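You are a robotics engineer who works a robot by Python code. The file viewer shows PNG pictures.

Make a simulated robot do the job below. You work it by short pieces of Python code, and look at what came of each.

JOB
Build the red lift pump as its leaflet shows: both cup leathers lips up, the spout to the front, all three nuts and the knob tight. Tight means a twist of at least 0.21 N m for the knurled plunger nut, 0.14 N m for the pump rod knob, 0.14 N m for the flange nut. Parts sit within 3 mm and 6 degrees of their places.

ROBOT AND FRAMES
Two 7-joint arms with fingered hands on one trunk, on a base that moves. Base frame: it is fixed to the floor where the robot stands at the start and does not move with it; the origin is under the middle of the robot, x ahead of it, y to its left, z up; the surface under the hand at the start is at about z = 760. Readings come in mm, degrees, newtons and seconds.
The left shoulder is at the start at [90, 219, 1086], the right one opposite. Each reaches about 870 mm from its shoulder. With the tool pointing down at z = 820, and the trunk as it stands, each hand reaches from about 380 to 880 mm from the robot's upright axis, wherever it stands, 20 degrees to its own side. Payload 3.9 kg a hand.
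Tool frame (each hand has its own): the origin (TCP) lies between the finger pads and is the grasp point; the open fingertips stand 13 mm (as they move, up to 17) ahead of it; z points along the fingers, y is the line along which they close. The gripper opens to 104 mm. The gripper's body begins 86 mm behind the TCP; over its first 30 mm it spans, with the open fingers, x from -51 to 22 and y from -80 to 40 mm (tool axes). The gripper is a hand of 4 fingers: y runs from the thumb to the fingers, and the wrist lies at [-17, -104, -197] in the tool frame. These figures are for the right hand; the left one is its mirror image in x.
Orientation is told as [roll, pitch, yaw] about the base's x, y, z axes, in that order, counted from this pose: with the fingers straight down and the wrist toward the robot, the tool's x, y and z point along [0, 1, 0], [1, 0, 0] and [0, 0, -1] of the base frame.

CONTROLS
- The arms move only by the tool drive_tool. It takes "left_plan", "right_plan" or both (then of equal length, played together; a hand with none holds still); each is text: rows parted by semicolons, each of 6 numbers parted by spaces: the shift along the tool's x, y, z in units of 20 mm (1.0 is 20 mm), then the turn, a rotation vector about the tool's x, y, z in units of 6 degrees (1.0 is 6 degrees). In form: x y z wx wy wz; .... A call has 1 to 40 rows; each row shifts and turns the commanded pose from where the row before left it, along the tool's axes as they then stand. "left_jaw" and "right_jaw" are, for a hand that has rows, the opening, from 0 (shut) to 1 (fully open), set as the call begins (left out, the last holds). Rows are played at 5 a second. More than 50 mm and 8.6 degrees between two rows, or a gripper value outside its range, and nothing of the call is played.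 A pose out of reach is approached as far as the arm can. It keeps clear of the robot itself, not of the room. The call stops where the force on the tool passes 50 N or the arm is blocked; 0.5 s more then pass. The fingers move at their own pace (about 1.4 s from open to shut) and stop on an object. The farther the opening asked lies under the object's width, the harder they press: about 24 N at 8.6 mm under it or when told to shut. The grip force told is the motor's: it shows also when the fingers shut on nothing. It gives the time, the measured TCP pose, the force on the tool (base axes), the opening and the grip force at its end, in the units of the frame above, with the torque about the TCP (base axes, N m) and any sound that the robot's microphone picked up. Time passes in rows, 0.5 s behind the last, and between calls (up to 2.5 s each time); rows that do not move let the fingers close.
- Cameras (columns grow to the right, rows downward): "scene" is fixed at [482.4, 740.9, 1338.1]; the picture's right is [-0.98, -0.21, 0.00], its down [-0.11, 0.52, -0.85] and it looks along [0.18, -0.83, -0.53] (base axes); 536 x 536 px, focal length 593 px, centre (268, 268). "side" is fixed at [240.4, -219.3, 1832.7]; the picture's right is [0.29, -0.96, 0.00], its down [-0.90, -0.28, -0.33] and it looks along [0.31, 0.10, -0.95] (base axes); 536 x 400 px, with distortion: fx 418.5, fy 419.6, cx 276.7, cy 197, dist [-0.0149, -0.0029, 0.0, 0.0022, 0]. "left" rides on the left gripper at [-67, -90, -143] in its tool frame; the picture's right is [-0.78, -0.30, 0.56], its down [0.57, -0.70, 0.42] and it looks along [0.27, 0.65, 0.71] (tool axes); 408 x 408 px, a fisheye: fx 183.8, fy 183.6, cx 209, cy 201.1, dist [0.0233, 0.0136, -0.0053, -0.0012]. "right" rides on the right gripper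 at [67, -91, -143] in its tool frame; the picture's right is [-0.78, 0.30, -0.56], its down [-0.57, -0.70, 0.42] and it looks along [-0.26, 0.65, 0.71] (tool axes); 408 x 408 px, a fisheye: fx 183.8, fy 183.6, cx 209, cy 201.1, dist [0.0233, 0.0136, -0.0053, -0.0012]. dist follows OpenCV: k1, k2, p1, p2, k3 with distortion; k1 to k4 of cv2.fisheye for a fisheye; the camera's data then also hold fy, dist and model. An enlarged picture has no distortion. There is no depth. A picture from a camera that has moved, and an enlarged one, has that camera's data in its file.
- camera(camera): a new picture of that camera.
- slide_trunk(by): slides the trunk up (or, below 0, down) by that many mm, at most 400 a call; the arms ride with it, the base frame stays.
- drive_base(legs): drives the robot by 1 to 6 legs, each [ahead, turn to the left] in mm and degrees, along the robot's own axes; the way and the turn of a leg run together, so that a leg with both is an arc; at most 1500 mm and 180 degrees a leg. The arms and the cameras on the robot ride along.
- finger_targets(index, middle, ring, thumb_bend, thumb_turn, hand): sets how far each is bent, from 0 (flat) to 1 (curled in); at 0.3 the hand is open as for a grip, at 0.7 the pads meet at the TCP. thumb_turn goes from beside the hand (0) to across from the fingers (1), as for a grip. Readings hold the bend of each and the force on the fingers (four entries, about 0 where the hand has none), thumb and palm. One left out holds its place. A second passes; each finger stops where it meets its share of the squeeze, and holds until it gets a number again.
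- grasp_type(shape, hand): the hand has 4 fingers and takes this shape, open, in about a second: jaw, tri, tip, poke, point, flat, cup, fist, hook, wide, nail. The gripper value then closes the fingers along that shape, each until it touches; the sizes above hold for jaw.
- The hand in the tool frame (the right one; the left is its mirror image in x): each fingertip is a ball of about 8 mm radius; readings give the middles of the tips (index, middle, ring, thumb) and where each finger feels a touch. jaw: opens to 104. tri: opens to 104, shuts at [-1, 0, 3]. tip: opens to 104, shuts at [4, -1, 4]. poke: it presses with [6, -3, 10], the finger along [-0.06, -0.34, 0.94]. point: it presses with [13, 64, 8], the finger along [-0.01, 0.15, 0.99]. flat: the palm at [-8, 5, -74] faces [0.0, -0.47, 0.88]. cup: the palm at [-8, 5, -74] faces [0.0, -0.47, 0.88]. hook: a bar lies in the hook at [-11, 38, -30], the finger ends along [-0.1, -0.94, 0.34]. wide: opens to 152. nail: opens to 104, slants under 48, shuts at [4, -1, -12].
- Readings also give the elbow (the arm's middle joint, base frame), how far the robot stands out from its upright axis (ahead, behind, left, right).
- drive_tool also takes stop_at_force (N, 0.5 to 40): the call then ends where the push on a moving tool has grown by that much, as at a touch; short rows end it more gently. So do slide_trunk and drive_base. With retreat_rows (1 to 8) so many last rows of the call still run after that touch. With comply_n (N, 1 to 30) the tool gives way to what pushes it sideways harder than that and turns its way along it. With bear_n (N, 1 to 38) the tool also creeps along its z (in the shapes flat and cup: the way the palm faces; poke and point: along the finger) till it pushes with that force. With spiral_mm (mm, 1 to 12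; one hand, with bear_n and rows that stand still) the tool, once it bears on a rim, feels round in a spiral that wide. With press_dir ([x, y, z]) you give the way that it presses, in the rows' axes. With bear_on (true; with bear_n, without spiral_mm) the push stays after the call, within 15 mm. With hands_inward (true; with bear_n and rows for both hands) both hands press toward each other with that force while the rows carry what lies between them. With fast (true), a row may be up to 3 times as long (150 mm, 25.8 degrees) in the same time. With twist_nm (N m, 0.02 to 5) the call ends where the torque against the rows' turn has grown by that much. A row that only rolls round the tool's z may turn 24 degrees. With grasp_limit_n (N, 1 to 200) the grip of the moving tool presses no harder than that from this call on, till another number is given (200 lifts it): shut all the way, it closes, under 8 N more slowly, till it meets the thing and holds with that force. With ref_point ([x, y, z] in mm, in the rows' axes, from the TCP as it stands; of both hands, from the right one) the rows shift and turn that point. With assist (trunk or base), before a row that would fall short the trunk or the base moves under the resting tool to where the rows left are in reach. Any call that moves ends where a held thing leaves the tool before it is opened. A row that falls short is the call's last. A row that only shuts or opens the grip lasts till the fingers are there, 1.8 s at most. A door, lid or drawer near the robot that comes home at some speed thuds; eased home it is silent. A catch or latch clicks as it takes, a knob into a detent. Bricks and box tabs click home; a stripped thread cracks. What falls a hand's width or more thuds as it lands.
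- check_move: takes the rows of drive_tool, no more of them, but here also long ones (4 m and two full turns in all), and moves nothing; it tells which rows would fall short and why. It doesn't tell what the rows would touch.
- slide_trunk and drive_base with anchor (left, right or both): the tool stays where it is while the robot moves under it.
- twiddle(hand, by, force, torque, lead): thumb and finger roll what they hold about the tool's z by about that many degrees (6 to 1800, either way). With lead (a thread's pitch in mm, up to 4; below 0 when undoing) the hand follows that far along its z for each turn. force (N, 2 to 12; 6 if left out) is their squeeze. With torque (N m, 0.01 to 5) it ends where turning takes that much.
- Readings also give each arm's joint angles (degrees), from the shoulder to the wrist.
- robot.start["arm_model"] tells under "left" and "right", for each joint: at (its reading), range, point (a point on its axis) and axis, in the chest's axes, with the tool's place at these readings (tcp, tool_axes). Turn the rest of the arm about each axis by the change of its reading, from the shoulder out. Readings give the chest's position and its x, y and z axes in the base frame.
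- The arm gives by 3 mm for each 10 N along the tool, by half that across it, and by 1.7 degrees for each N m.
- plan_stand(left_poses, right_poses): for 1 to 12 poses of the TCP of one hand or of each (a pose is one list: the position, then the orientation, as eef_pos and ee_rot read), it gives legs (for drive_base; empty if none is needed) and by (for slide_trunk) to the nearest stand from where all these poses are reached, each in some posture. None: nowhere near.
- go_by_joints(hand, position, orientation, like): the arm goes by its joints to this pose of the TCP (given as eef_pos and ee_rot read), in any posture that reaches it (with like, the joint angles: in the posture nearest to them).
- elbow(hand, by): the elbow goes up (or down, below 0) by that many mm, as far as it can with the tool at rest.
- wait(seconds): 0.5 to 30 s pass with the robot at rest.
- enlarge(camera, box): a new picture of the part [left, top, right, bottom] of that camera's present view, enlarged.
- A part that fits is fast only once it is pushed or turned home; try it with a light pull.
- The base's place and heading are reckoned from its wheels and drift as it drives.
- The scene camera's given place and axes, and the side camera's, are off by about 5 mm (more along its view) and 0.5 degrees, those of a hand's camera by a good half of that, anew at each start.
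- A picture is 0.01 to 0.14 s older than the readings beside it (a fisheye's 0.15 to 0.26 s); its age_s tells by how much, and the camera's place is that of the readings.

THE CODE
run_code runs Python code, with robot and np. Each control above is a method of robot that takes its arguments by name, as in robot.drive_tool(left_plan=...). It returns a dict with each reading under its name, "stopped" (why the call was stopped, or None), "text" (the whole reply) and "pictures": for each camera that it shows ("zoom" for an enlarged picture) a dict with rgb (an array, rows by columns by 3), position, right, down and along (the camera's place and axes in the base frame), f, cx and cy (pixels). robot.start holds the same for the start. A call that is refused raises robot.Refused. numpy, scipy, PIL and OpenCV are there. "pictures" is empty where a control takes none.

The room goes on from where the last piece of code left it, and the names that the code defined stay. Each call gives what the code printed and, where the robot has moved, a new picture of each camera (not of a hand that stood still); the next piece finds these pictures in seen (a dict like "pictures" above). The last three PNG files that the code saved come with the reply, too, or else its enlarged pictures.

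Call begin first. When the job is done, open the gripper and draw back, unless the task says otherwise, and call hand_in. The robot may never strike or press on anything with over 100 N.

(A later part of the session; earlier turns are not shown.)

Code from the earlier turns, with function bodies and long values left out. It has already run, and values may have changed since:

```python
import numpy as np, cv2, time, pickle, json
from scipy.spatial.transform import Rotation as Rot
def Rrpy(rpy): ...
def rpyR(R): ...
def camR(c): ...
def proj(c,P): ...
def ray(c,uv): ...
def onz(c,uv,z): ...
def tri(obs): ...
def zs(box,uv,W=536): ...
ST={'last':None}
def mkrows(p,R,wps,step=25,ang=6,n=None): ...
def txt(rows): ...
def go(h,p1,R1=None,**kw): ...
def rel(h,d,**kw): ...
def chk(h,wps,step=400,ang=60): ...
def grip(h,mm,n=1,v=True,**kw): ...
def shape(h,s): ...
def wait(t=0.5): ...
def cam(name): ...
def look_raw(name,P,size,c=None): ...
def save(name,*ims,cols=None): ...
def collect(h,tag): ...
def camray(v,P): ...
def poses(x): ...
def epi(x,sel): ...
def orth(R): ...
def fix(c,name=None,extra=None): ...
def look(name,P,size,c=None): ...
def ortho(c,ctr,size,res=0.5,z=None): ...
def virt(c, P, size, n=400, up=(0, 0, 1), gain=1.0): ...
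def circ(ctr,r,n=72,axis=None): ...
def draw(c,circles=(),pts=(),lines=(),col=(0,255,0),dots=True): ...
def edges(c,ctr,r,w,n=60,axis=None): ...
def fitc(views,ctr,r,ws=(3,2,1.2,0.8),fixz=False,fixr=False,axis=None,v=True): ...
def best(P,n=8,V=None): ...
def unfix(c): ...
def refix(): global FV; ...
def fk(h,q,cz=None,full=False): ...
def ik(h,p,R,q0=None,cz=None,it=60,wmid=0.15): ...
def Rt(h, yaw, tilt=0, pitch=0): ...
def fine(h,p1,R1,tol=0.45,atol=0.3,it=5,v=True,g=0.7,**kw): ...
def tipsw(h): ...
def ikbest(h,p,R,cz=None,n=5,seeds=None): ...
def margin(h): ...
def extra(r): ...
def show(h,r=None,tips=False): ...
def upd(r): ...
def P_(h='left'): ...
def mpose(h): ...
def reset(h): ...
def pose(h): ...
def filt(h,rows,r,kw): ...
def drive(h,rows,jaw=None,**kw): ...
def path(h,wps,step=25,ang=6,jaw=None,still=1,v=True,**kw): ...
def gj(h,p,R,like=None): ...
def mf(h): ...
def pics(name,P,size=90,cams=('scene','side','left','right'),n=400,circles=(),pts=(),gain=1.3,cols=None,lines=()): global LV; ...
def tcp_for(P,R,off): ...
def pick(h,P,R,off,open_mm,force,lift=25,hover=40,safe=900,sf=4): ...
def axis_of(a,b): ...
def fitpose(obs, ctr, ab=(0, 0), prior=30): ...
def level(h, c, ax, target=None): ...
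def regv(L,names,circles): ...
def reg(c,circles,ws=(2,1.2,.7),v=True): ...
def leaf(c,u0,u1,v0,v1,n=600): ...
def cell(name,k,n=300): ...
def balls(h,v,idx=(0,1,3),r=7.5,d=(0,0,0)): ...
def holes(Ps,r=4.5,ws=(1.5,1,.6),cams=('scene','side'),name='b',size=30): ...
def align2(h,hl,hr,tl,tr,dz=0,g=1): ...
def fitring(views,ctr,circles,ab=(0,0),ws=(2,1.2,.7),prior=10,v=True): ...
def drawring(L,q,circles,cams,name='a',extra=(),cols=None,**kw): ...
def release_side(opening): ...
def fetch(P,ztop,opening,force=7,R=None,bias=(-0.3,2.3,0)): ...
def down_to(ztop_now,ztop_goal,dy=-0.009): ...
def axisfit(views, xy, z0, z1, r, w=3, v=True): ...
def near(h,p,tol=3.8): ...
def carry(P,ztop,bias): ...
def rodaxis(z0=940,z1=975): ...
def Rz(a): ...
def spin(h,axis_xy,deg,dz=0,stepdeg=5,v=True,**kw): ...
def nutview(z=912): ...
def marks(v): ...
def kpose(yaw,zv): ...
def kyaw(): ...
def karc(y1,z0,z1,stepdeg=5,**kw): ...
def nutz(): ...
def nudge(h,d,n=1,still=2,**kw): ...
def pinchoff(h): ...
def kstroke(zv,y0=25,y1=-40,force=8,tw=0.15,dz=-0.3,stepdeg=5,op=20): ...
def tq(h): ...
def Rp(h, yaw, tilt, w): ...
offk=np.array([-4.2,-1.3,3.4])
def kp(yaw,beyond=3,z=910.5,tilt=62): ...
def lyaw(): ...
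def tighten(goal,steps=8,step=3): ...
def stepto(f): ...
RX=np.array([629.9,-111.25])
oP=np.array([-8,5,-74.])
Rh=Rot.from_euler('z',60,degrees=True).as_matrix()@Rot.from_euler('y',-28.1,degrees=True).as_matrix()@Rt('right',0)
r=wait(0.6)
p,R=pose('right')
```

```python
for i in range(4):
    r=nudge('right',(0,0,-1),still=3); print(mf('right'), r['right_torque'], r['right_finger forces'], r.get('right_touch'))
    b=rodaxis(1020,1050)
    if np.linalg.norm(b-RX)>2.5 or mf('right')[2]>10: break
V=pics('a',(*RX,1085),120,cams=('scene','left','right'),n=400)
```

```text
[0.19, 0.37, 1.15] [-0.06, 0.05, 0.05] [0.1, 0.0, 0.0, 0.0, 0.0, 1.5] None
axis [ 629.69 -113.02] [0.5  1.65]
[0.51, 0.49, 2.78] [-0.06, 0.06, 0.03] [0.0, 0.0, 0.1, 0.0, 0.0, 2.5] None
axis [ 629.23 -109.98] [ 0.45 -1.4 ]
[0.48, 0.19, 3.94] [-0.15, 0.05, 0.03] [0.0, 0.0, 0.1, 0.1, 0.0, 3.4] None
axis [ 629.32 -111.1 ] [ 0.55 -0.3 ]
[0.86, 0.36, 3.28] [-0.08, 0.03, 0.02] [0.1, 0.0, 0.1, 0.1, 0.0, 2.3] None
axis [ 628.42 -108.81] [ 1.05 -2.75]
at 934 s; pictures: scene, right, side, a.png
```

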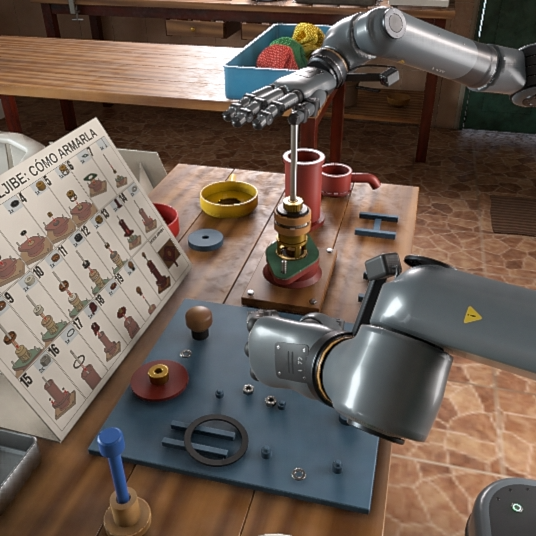

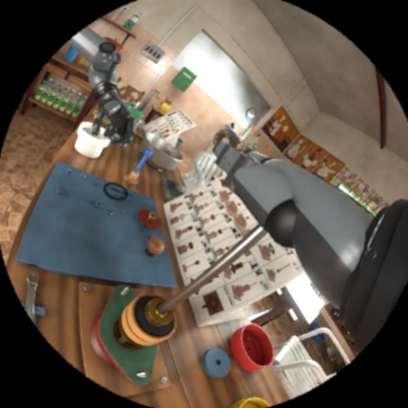

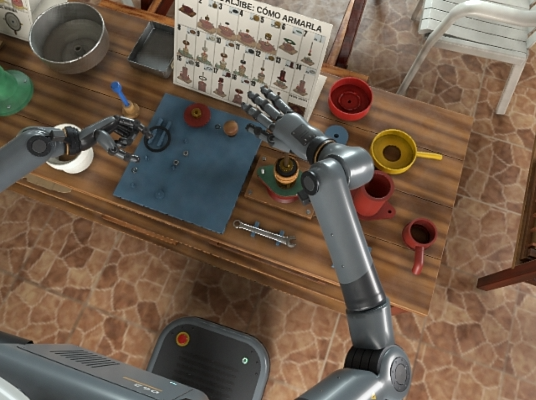

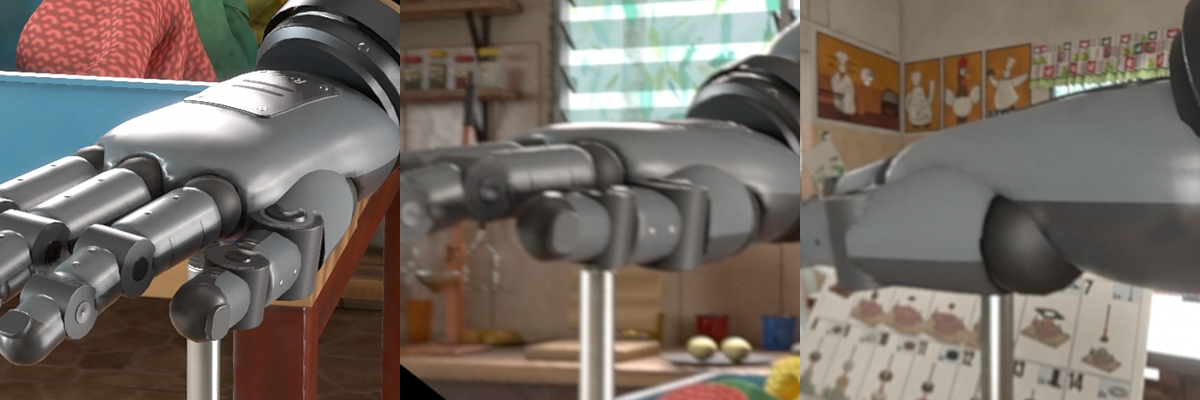

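```python
nudge('right',(0,0,16),n=4,still=2); a=rodaxis(925,950)
fd=np.array([np.cos(np.radians(60)),np.sin(np.radians(60)),0])
reset('right'); go('right',tcp_for(np.r_[RX,1096]+fd*16,Rh,oP),Rh,step=6,stop_at_force=1.5)
r=go('right',tcp_for(np.r_[RX,1074]+fd*16,Rh,oP),Rh,step=2,stop_at_force=1.5)
r=wait(0.6); p,R=pose('right'); print(p+R@oP, mf('right'), r['right_finger forces'])
def rodtop():
    s=look('scene',(*RX,1040),70); c=look('right',(*RX,1030),60)
    return axisfit([s,c],RX,1020,1050,5,v=False)
print(rodtop(),rodaxis(925,950))
V=pics('a',(*RX,1085),120,cams=('scene','left','right'),n=400)
```

```text
axis [ 629.57 -111.39] [0.35 0.05]
r t=936.9 p=[645.8, -65.9, 1028.8] rpy=[-0.4, -28.2, 60.3] F=[-0.2, 0.3, 0.8] T=[-0.02, -0.01, 0.0] w=95.9 g=0.2 ff=[0.1, 0.0, 0.1, 0.0, 0.0, 0.0] j4:42
r t=939.8 p=[643.9, -67.0, 1007.2] rpy=[-0.4, -28.2, 60.3] F=[0.6, 0.9, 0.5] T=[-0.02, -0.01, 0.01] w=95.9 g=0.1 ff=[0.0, 0.0, 0.0, 0.0, 0.1, 0.4] j4:44
[ 636.87  -97.34 1074.31] [-0.18, -0.33, 0.46] [0.0, 0.1, 0.1, 0.0, 0.0, 0.4]
axis [ 629.58 -111.44] [0.35 0.1 ]
[ 629.47 -111.09] [ 629.58 -111.44]
at 940 s; pictures: scene, right, side, a.png
```

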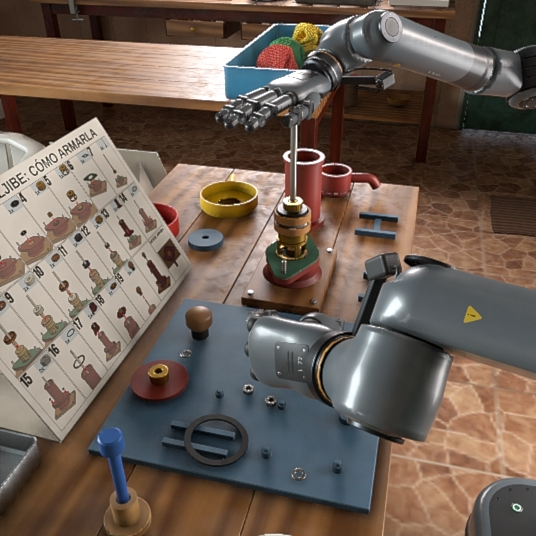

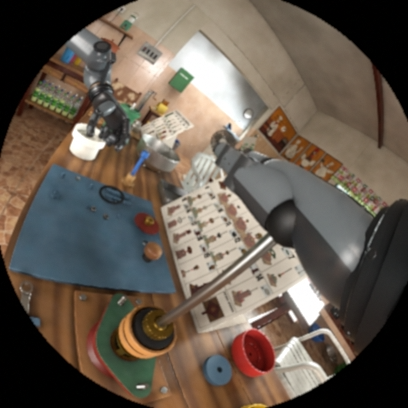

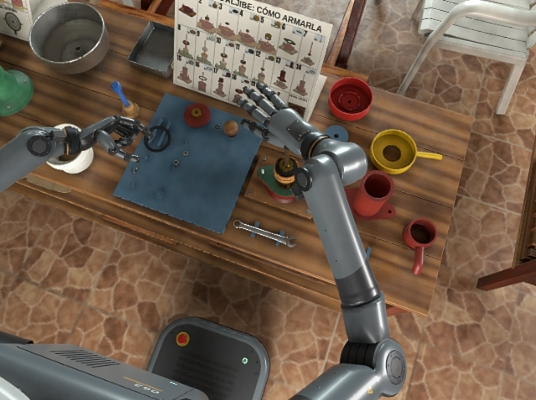

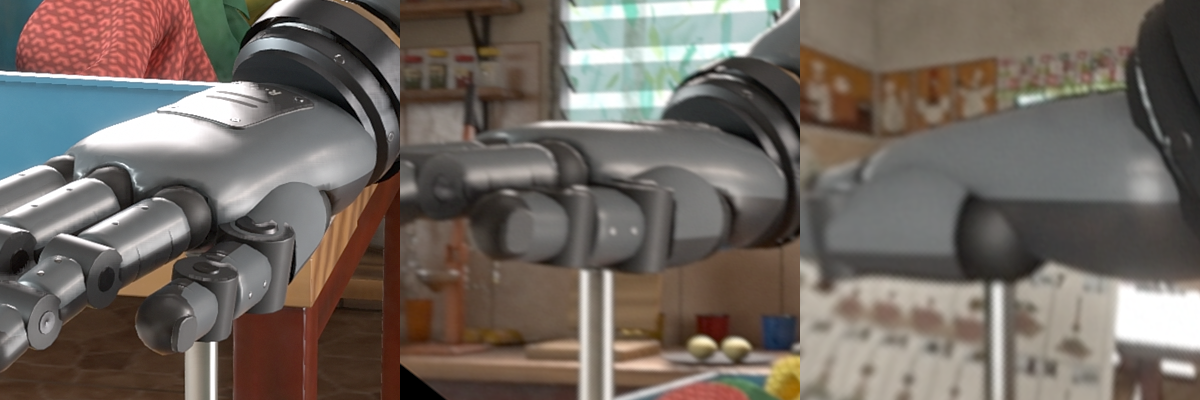

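```python
RX=np.array([629.58,-111.35])
for i in range(6):
    r=nudge('right',(0,0,-1.2),still=3); b=rodtop(); print(mf('right'), r['right_torque'], r['right_finger forces'], b)
    if np.linalg.norm(b-RX)>2.2 or mf('right')[2]>14: break
V=pics('a',(*RX,1085),120,cams=('scene','left','right'),n=400)
```

```text
[-0.12, -0.04, 1.26] [-0.07, 0.01, 0.01] [0.0, 0.1, 0.1, 0.0, 0.0, 1.5] [ 629.49 -110.8 ]
[-0.6, -0.43, 2.34] [-0.12, 0.04, 0.0] [0.1, 0.1, 0.0, 0.1, 0.0, 2.5] [ 629.42 -110.72]
[0.4, -0.23, 4.3] [-0.2, 0.07, 0.02] [0.1, 0.0, 0.0, 0.1, 0.1, 4.0] [ 629.44 -111.4 ]
[0.5, -0.02, 5.06] [-0.23, 0.08, 0.0] [0.0, 0.0, 0.0, 0.1, 0.0, 5.4] [ 629.4  -111.47]
[0.44, -0.57, 6.92] [-0.34, 0.09, 0.0] [0.0, 0.0, 0.0, 0.0, 0.1, 7.1] [ 629.57 -111.3 ]
[0.51, -0.02, 8.84] [-0.34, 0.16, 0.02] [0.0, 0.1, 0.1, 0.0, 0.0, 8.3] [ 629.24 -110.84]
at 946 s; pictures: scene, side, a.png
```

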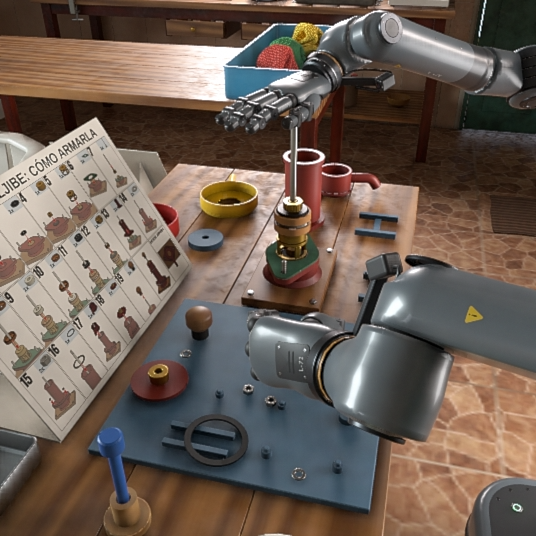

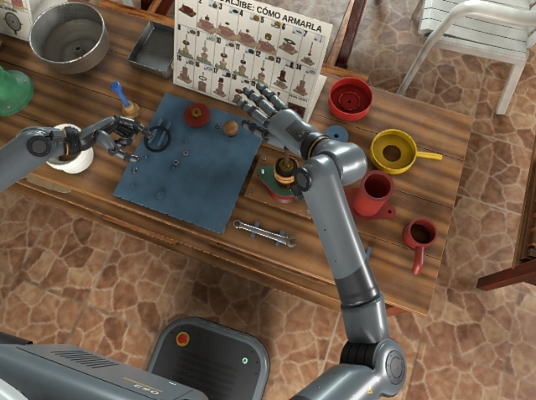

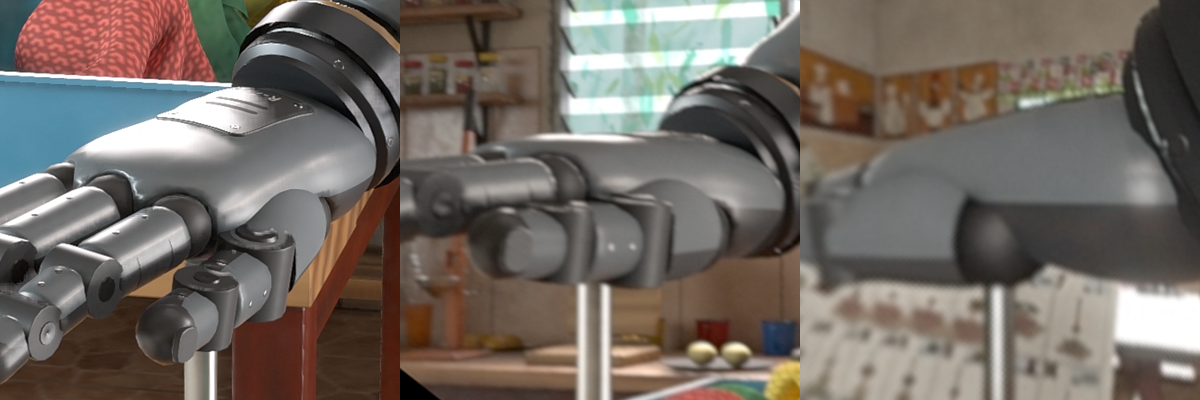

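```python
show('right'); print(nutz()[0])
V=pics('a',(*RX,860),110,cams=('scene','side','right'),n=450)
```

```text
r t=945.9 p=[644.1, -67.7, 1004.4] rpy=[-0.4, -28.0, 59.9] F=[1.3, 0.1, 7.7] T=[-0.34, 0.16, 0.02] w=95.9 g=0.1 ff=[0.0, 0.1, 0.1, 0.0, 0.0, 8.3] j4:44
902.45
at 946 s; pictures: a.png
```

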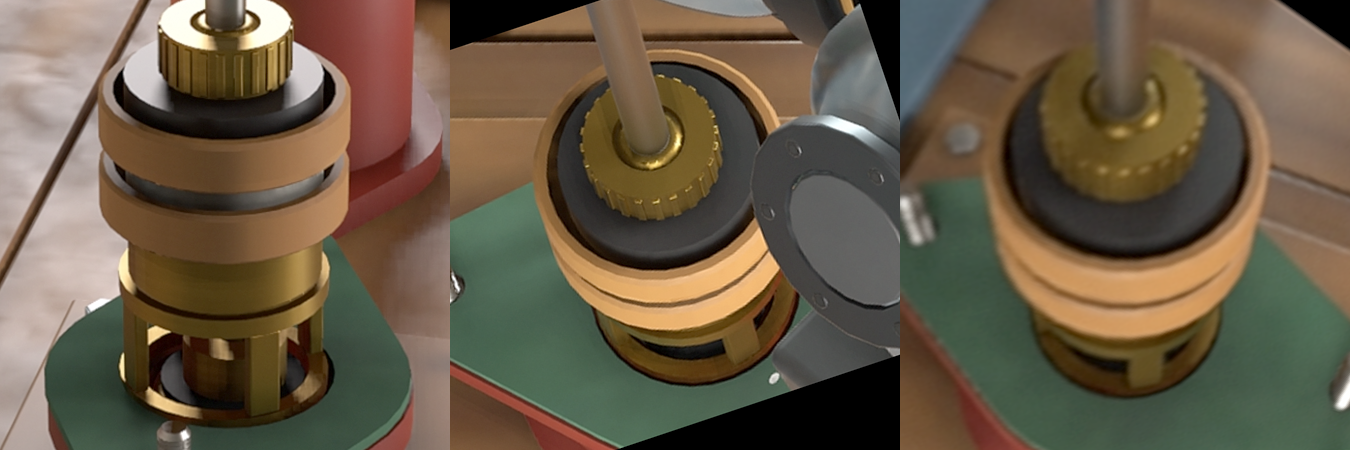

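```python
f0=mf('right')[2]
for i in range(7):
    r=nudge('right',(0,0,-1.5),still=3); b=rodtop(); f=mf('right')[2]; print(mf('right'), r['right_torque'], r['right_finger forces'], b, r['right_eef_pos'])
    if np.linalg.norm(b-RX)>2.2 or f>24 or f<f0+0.5: break
    f0=f
V=pics('a',(*RX,1075),120,cams=('scene','left','right'),n=400)
```

```text
[0.32, -0.53, 10.0] [-0.42, 0.21, 0.0] [0.1, 0.0, 0.1, 0.0, 0.0, 9.9] [ 629.28 -110.77] [644.3, -67.8, 1004.2]
[0.25, -0.33, 11.89] [-0.54, 0.2, 0.05] [0.0, 0.2, 0.0, 0.0, 0.1, 12.7] [ 629.19 -110.85] [645.0, -67.5, 1004.4]
[0.82, -0.9, 14.09] [-0.62, 0.2, 0.05] [0.0, 0.1, 0.1, 0.0, 0.0, 14.3] [ 629.1  -110.62] [644.7, -67.4, 1004.2]
[0.59, -0.5, 15.91] [-0.62, 0.2, 0.05] [0.0, 0.0, 0.0, 0.1, 0.1, 15.5] [ 629.22 -110.74] [645.1, -67.5, 1004.1]
[0.83, -0.76, 18.2] [-0.79, 0.32, 0.04] [0.0, 0.1, 0.0, 0.0, 0.0, 18.3] [ 629.16 -110.65] [644.9, -67.5, 1003.9]
[1.5, -1.09, 19.99] [-0.83, 0.36, 0.09] [0.1, 0.0, 0.0, 0.0, 0.1, 20.1] [ 628.74 -109.95] [644.6, -67.7, 1003.7]
[0.96, -1.13, 21.51] [-0.9, 0.4, 0.04] [0.1, 0.0, 0.0, 0.1, 0.0, 21.4] [ 628.89 -109.95] [644.9, -67.8, 1003.6]
at 952 s; pictures: scene, side, a.png
```

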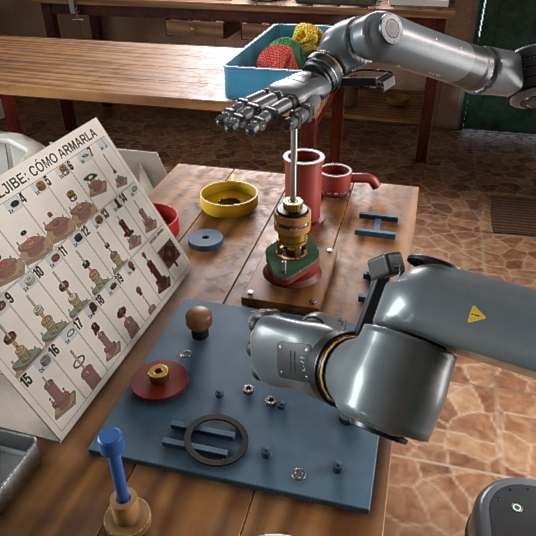

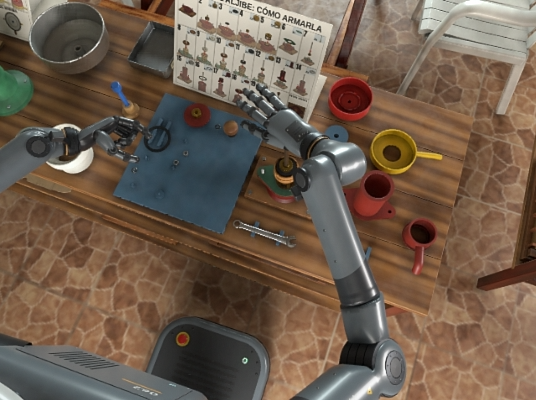

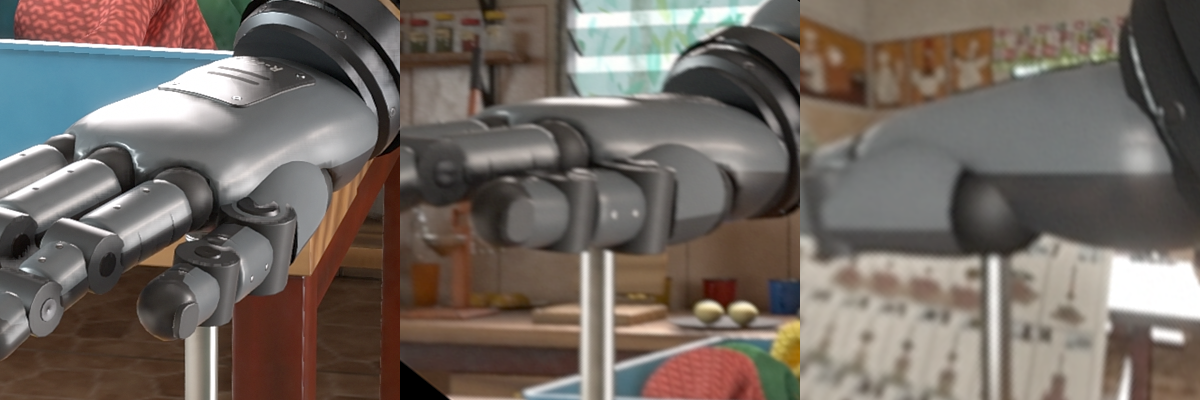

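```python
for i in range(3):
    r=wait(2); print(mf('right'), rodtop(), rodaxis(925,950), r['right_eef_pos'], r['chest position'], r['left_eef_pos'])
```

```text
axis [ 629.3  -111.17] [ 0.25 -0.25]
[1.01, -0.84, 21.31] [ 628.89 -109.95] [ 629.3  -111.17] [644.9, -67.8, 1003.6] [-1.4, 0.6, 1224.0] [557.5, 230.0, 931.9]
axis [ 629.3  -111.17] [ 0.25 -0.25]
[1.03, -0.81, 21.13] [ 628.89 -109.95] [ 629.3  -111.17] [644.9, -67.8, 1003.6] [-1.4, 0.6, 1224.0] [557.5, 230.0, 932.0]
axis [ 629.3  -111.17] [ 0.25 -0.25]
[1.35, -0.51, 21.32] [ 628.89 -109.95] [ 629.3  -111.17] [644.9, -67.8, 1003.6] [-1.4, 0.6, 1224.0] [557.5, 230.0, 932.0]
at 958 s; pictures: scene, side, 2016_zoom.png, 2018_zoom.png, 2020_zoom.png
```

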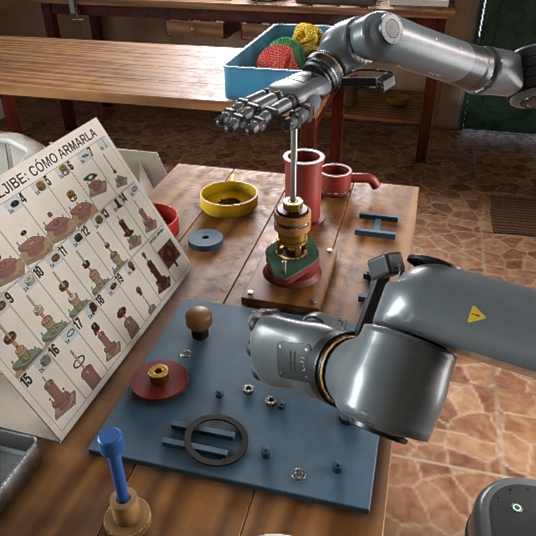

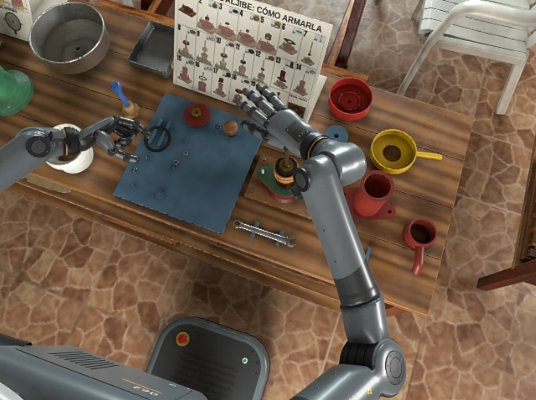

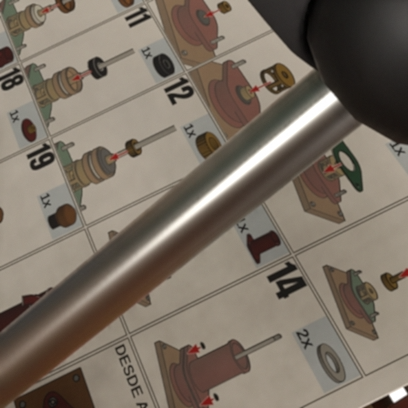

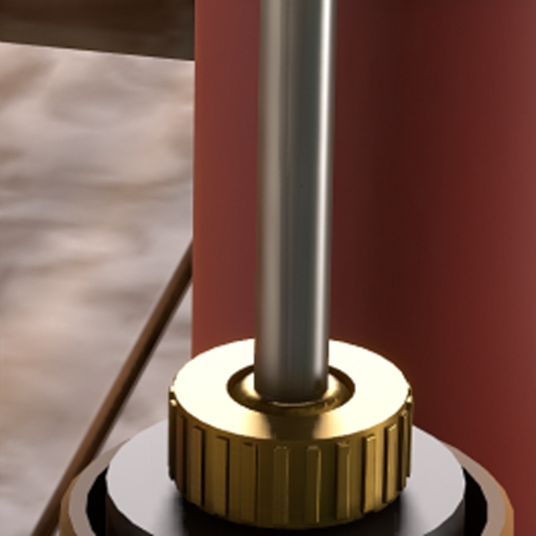

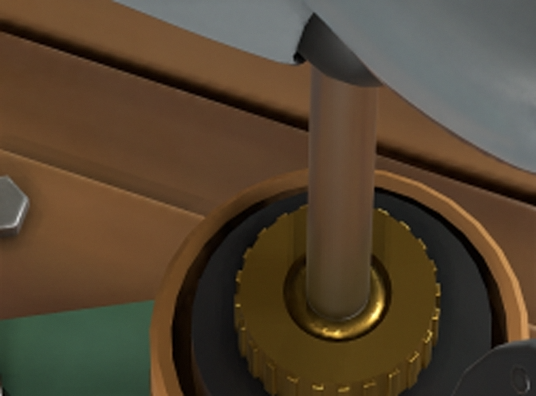

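```python
RX=np.array([629.35,-111.3]); AXr=RX.copy()
grip('left',48,v=False)
path('left',[kp(-5,-130,965),kp(-5,-55,925)],step=20,stop_at_force=4)
path('left',[kp(-5,-25,915),kp(-5,6,911)],step=6,stop_at_force=2)
grip('left',37,n=2,grasp_limit_n=8,v=False)
p,R=kp(-5,6,909.6); go('left',p+[-0.7,0,0],R,step=2,stop_at_force=1.5)
show('left',tips=True); show('right'); print(pinchoff('left'),np.linalg.norm(tipsw('left')[[0,3],:2]-RX,axis=1))
V=pics('a',(*RX,905),90,cams=('side','left','right'))
```

```text
l t=972.0 p=[633.9, -51.3, 925.0] rpy=[-61.4, 8.5, 1.4] F=[0.1, -0.4, -0.6] T=[-0.02, 0.01, 0.02] w=47.1 g=0.0 ff=[0.0, 0.0, 0.0, 0.0, 0.1, 0.0] j4:51
l t=975.0 p=[630.0, -112.4, 908.4] rpy=[-60.8, 8.5, 1.5] F=[0.2, 0.2, 0.4] T=[0.06, 0.02, 0.01] w=47.1 g=0.1 ff=[0.1, 0.1, 0.0, 0.0, 0.1, 0.0] j2:45
l t=976.7 p=[628.4, -111.7, 907.7] rpy=[-61.0, 8.8, 2.2] F=[-0.3, -0.6, -0.3] T=[0.01, 0.0, -0.01] w=35.2 g=0.0 ff=[0.0, 0.0, 0.0, 0.0, 0.0, 0.0] j2:45
l t=976.7 p=[628.4, -111.7, 907.7] rpy=[-61.0, 8.8, 2.2] F=[-0.3, -0.6, -0.3] T=[0.01, 0.0, -0.01] w=35.2 g=0.0 ff=[0.0, 0.0, 0.0, 0.0, 0.0, 0.0] j2:45
   tips=[[-8.7, 25.4, 5.0], [11.7, -4.0, -45.9], [30.4, -7.5, -53.7], [0.2, -27.4, 3.0]] bend=[0.56, 0.93, 0.95, 0.56, 1.0]
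r t=976.7 p=[644.9, -67.9, 1003.5] rpy=[-1.1, -27.5, 60.3] F=[0.6, -0.8, 22.5] T=[-0.98, 0.38, 0.07] w=95.9 g=0.0 ff=[0.0, 0.0, 0.0, 0.1, 0.0, 22.6] j4:44
(-6.4, array([908.8, 910. ])) [27.11 27.98]
at 977 s; pictures: scene, left, side, a.png
```

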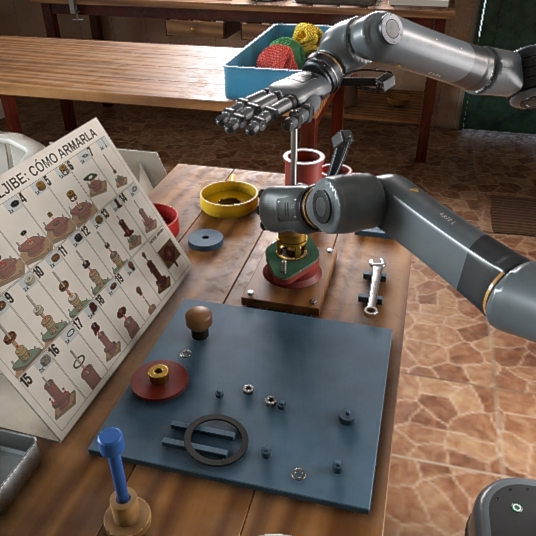

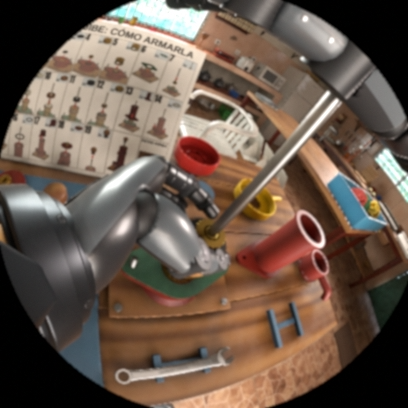

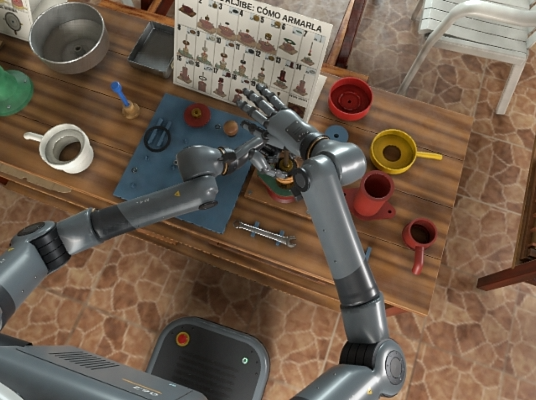

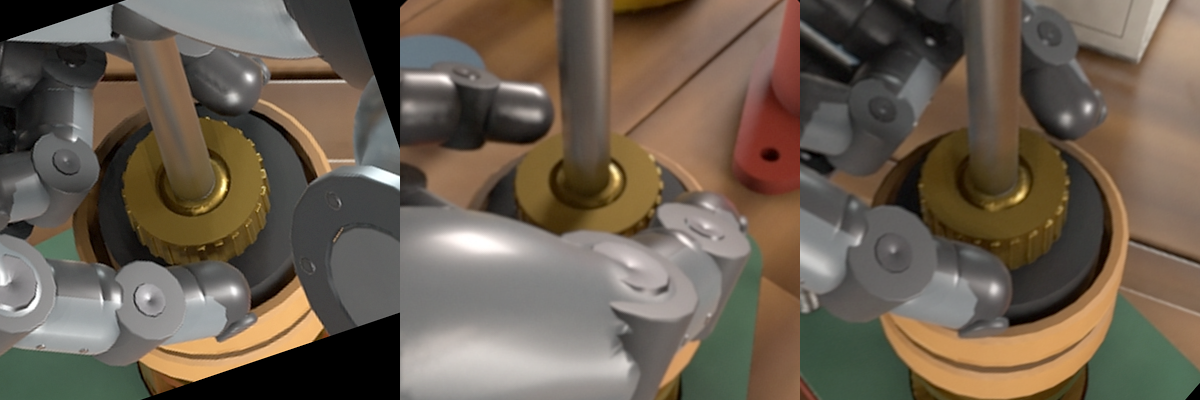

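```python
def tighten(goal,steps=8,step=3,still=2):
    for i in range(steps):
        r=spin('left',AXr,-step,dz=-0.012,v=False,still=still)
        t=tq('left'); print(f"yaw={lyaw():.0f} T={t} F={mf('left')} wL={r['left_gripper_width']} g={r['left_finger_force']} {r['left_finger forces']} {pinchoff('left')} FR={r['right_contact_force']} TR={r['right_torque'][2]} {margin('left')}")
        if r['stopped'] or t>=goal or np.linalg.norm(mf('left'))>8 or r['left_finger forces'][0]<6 or r['left_gripper_width']<20: break
r=grip('left',14,n=3,grasp_limit_n=13); print(r.get('left_touch'),mf('left'),pinchoff('left'))
tighten(0.29,5,5)
V=pics('a',(*RX,905),90,cams=('side','left','right'))
```

```text
l t=978.3 p=[628.4, -113.1, 907.1] rpy=[-60.9, 8.9, 2.0] F=[0.2, -3.9, -0.1] T=[0.02, 0.03, 0.01] w=24.0 g=13.0 ff=[10.3, 0.0, 0.1, 0.1, 10.7, 0.0] j2:45
   tips=[[-7.8, 17.2, 3.9], [10.2, -3.8, -54.1], [29.8, -7.2, -61.7], [-0.1, -20.0, 2.2]] bend=[0.63, 0.99, 1.0, 0.6, 1.0]
[[-6.4, 14.7, 0.7], None, None, [0.8, -15.2, -1.2]] [-0.15, -1.79, 0.09] (-5.5, array([909.8, 909.6]))
yaw=-11 T=0.034 F=[-0.74, -2.81, 0.28] wL=23.5 g=13.0 [10.1, 0.0, 0.0, 0.1, 10.1, 0.1] (-6.4, array([909.7, 909.5])) FR=[0.3, 0.4, 22.5] TR=0.04 j2:49
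yaw=-16 T=0.068 F=[-0.54, -3.69, 0.08] wL=23.3 g=12.3 [10.6, 0.0, 0.0, 0.0, 10.6, 0.0] (-7.0, array([909.7, 909.4])) FR=[0.4, 0.9, 22.1] TR=0.06 j2:52
yaw=-22 T=-0.006 F=[-1.38, -3.94, 0.09] wL=23.2 g=13.3 [10.6, 0.0, 0.1, 0.0, 10.1, 0.1] (-6.9, array([909.2, 908.9])) FR=[0.5, 0.8, 22.6] TR=0.05 j2:52
yaw=-28 T=0.086 F=[-1.33, -4.23, -0.11] wL=23.0 g=12.8 [10.5, 0.0, 0.1, 0.0, 10.4, 0.0] (-7.1, array([909.1, 908.8])) FR=[1.1, 1.2, 22.5] TR=0.04 j2:50
yaw=-33 T=0.069 F=[-1.6, -3.7, 0.28] wL=22.9 g=13.0 [10.4, 0.1, 0.1, 0.0, 10.0, 0.0] (-7.9, array([909.4, 909. ])) FR=[0.7, 0.7, 22.0] TR=0.06 j2:47
at 982 s; pictures: scene, left, side, a.png
```

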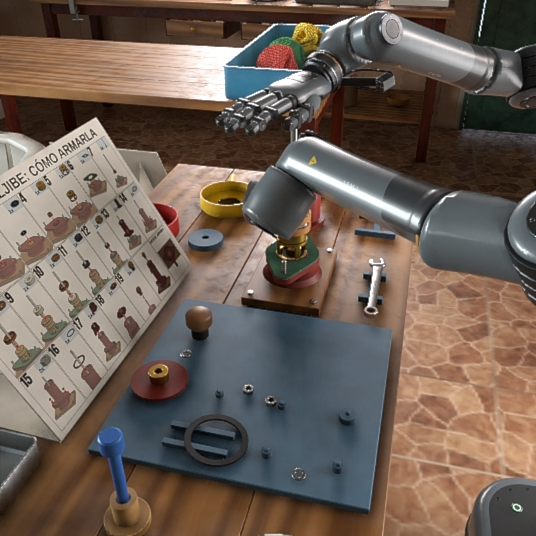

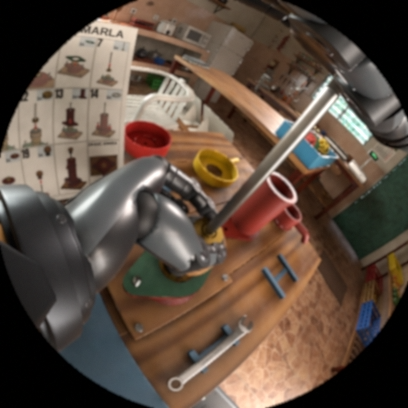

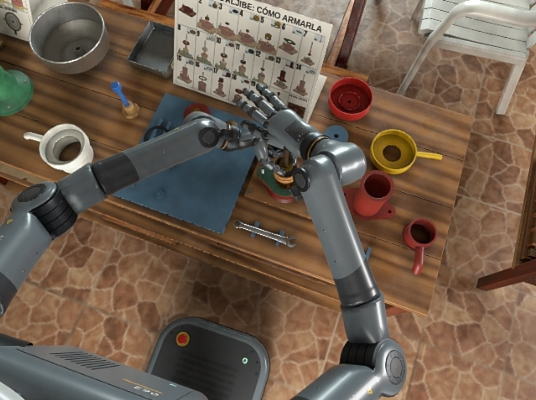

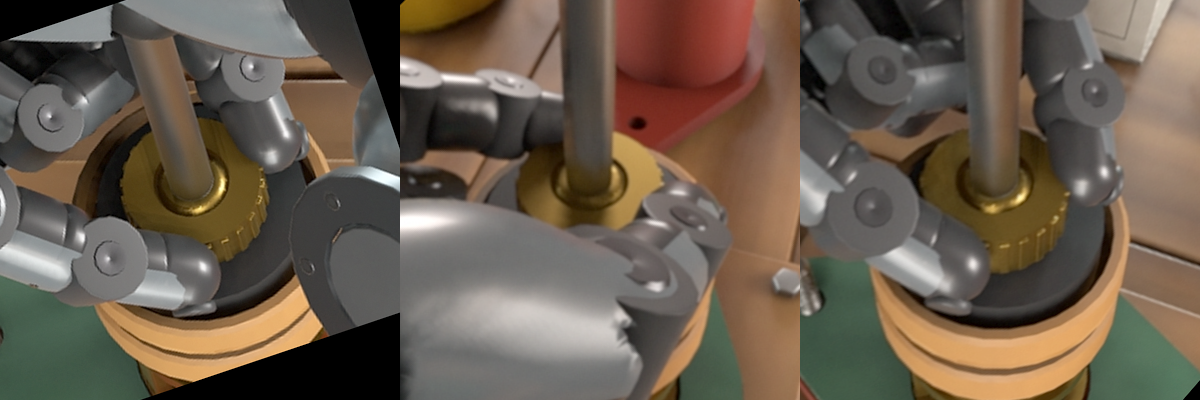

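```python
def kback(y1=0,b=5,z=909.6):
    grip('left',42,n=2,v=False); nudge('left',(0,0,0),still=1); reset('left')
    y0=lyaw(); ys=np.linspace(y0,y1,6)[1:]
    w=[(kp(y,b,z+0.5)[0]+Rz(y)@[-0.7,0,0],kp(y)[1]) for y in ys]; w.append((w[-1][0]-[0,0,.5],w[-1][1]))
    r=path('left',w,step=20,ang=8,v=False,stop_at_force=3); assert not r['stopped']
def kturn(deg=35,tw=0.2,force=13,sd=4):
    grip('left',14,n=2,v=False,grasp_limit_n=force)
    r=spin('left',AXr,-deg,dz=-0.004*deg,stepdeg=sd,v=False,still=2,twist_nm=tw)
    print(f"yaw={lyaw():.0f} T={tq('left')} F={mf('left')} wL={r['left_gripper_width']} g={r['left_finger_force']} {r['left_finger forces'][0::4]} {pinchoff('left')} FR={r['right_contact_force']} TR={r['right_torque'][2]} {margin('left')} {r['stopped']}")
    return r
for i in range(2):
    kback(); r=kturn()
    if r['stopped'] or tq('left')>0.15: break
V=pics('a',(*RX,905),90,cams=('side','left','right'))
```

```text
yaw=-36 T=0.012 F=[-1.99, -1.36, 0.13] wL=24.9 g=12.8 [10.5, 11.4] (-3.1, array([908.7, 907.6])) FR=[1.3, -0.3, 22.0] TR=0.02 j2:44 None
yaw=-37 T=0.08 F=[-2.71, -2.07, 0.62] wL=25.0 g=12.8 [10.4, 10.3] (-5.4, array([909.7, 909. ])) FR=[1.0, 0.2, 21.8] TR=0.06 j2:44 None
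at 998 s; pictures: scene, left, side, a.png
```

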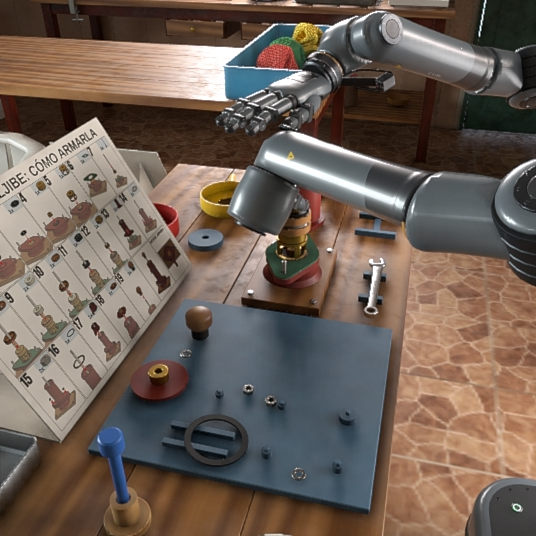

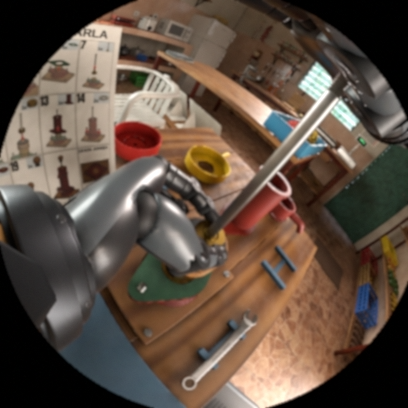

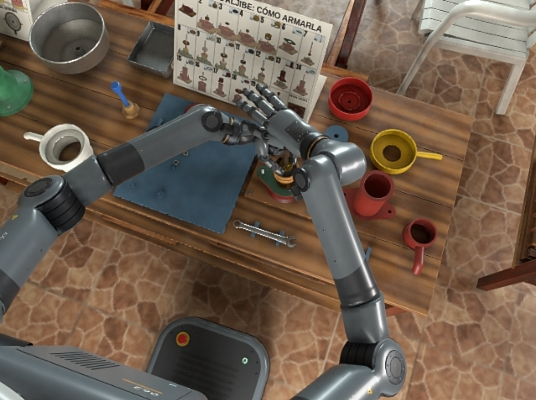

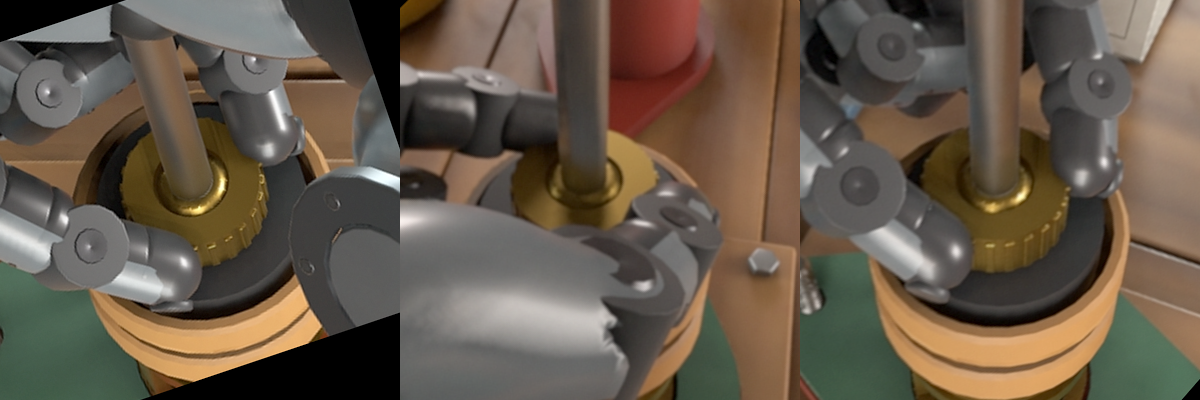

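```python
def snap():
    return virt(look('scene',(*RX,885),100),(*RX,885),90,400,gain=1.5)
S0=[snap()]
for i in range(3):
    kback(); r=kturn(); S0.append(snap()); print(ST['last']['left_elbow'])
    if r['stopped'] or tq('left')>0.15: break
save('a',*S0)
```

```text
yaw=-37 T=-0.049 F=[-0.86, 1.26, 6.45] wL=18.5 g=12.5 [7.1, 8.9] (-4.4, array([910.1, 907.9])) FR=[1.6, 0.9, 21.0] TR=0.04 j2:44 None
[345.6, 256.0, 1101.0]
yaw=-35 T=0.199 F=[-1.15, -1.16, 4.84] wL=20.7 g=13.5 [0.2, 0.0] (-3.4, array([912. , 908.8])) FR=[1.1, -0.4, 20.1] TR=-0.03 j2:44 None
[339.7, 256.9, 1090.3]
at 1017 s; pictures: scene, left, side, a.png
```

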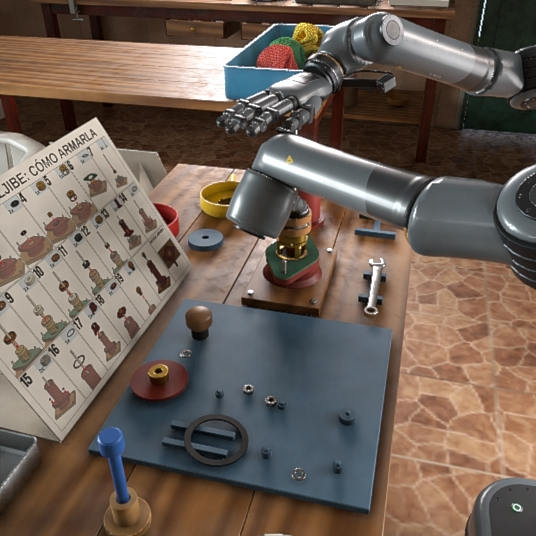

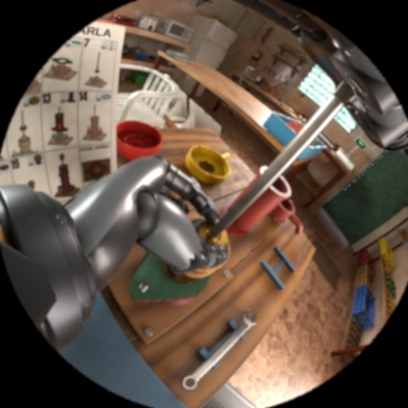

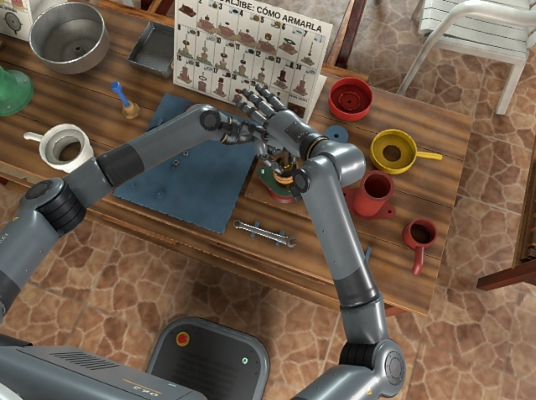

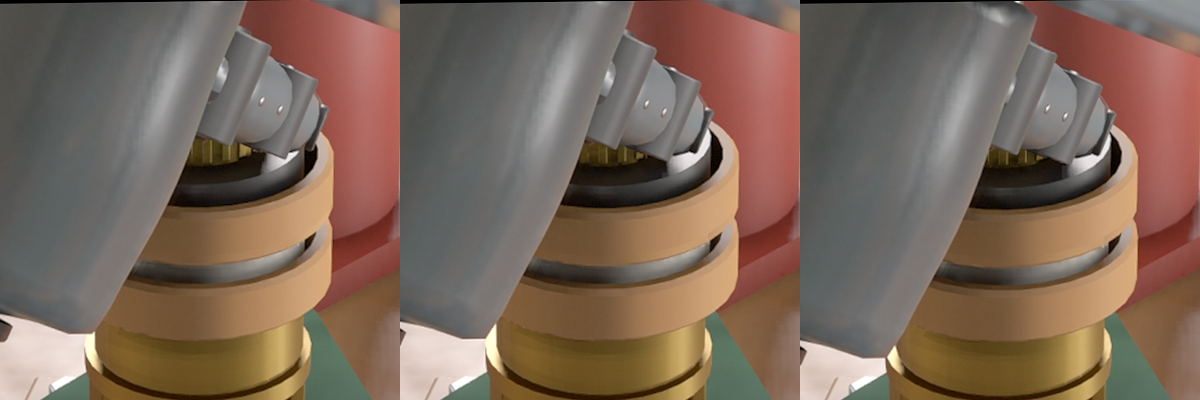

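```python
show('left',tips=True); print(ST['last'].get('left_touch'))
V=pics('a',(*RX,905),90,cams=('side','left','right'),n=500)
```

```text
l t=1016.5 p=[630.7, -110.6, 908.0] rpy=[-61.4, 8.5, -28.1] F=[1.0, -1.0, 8.5] T=[-0.3, 0.03, 0.2] w=20.7 g=13.5 ff=[0.2, 0.0, 0.0, 0.1, 0.0, 0.0] j2:44
   tips=[[-8.6, 14.6, 2.8], [11.2, -1.9, -56.7], [29.9, -5.5, -64.9], [0.9, -20.5, 3.1]] bend=[0.66, 1.0, 1.0, 0.62, 1.0]
[[-6.6, 11.2, 2.6], None, None, [1.3, -17.5, 2.3]]
at 1017 s; pictures: a.png
```

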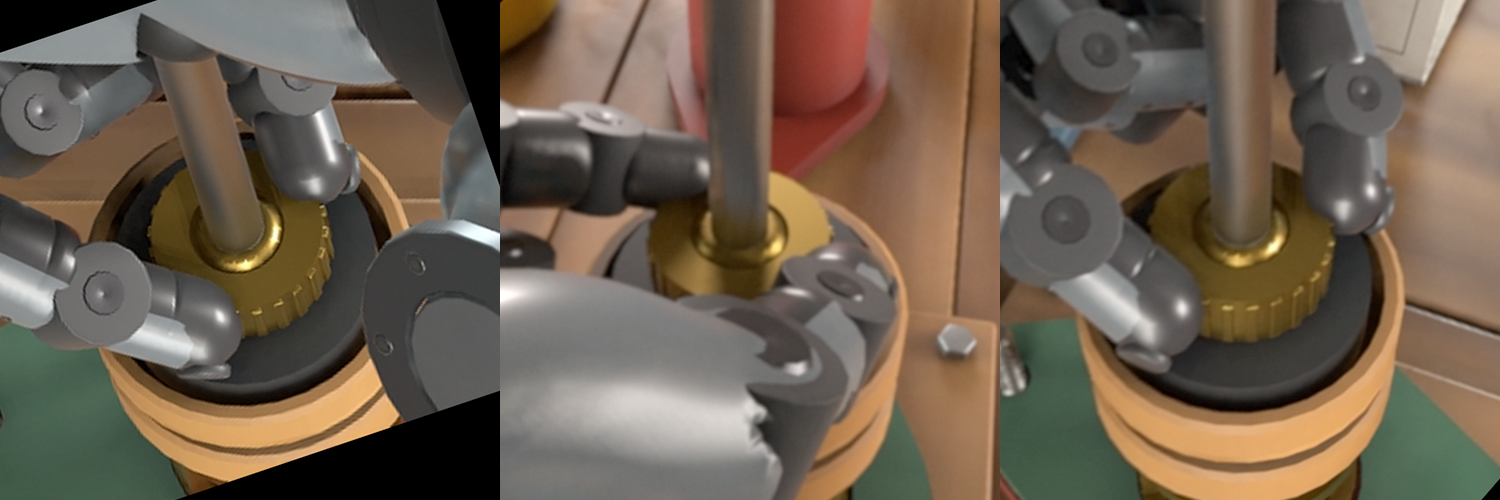

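```python
def kp(yaw,beyond=3,z=910.5,tilt=64,roll=1.5):
    R=Rz(yaw)@Rot.from_euler('y',roll,degrees=True).as_matrix()@Rp('left',0,tilt,32); zf_=R[:,2].copy(); zf_[2]=0; zf_/=np.linalg.norm(zf_)
    return tcp_for(np.r_[RX,z]+zf_*beyond,R,offk),R
kback(0,5,911); grip('left',37,n=1,v=False)
for i in range(6):
    r=nudge('left',(0,0,-0.8),still=3); print(mf('left'),r['left_finger forces'],pinchoff('left'),r.get('left_touch'))
    if mf('left')[2]>2.0: break
V=pics('a',(*RX,905),90,cams=('side','left','right'),n=500)
```

```text
[0.06, 0.2, -0.28] [0.0, 0.0, 0.1, 0.0, 0.1, 0.1] (-3.5, array([907.5, 910.1])) None
[-0.07, 0.03, 0.3] [0.1, 0.0, 0.0, 0.0, 0.0, 0.1] (-3.5, array([906. , 908.6])) None
[0.32, 0.07, 2.15] [0.0, 0.0, 0.0, 0.1, 0.0, 0.0] (-3.7, array([904.9, 906.8])) None
at 1026 s; pictures: scene, left, side, a.png
```

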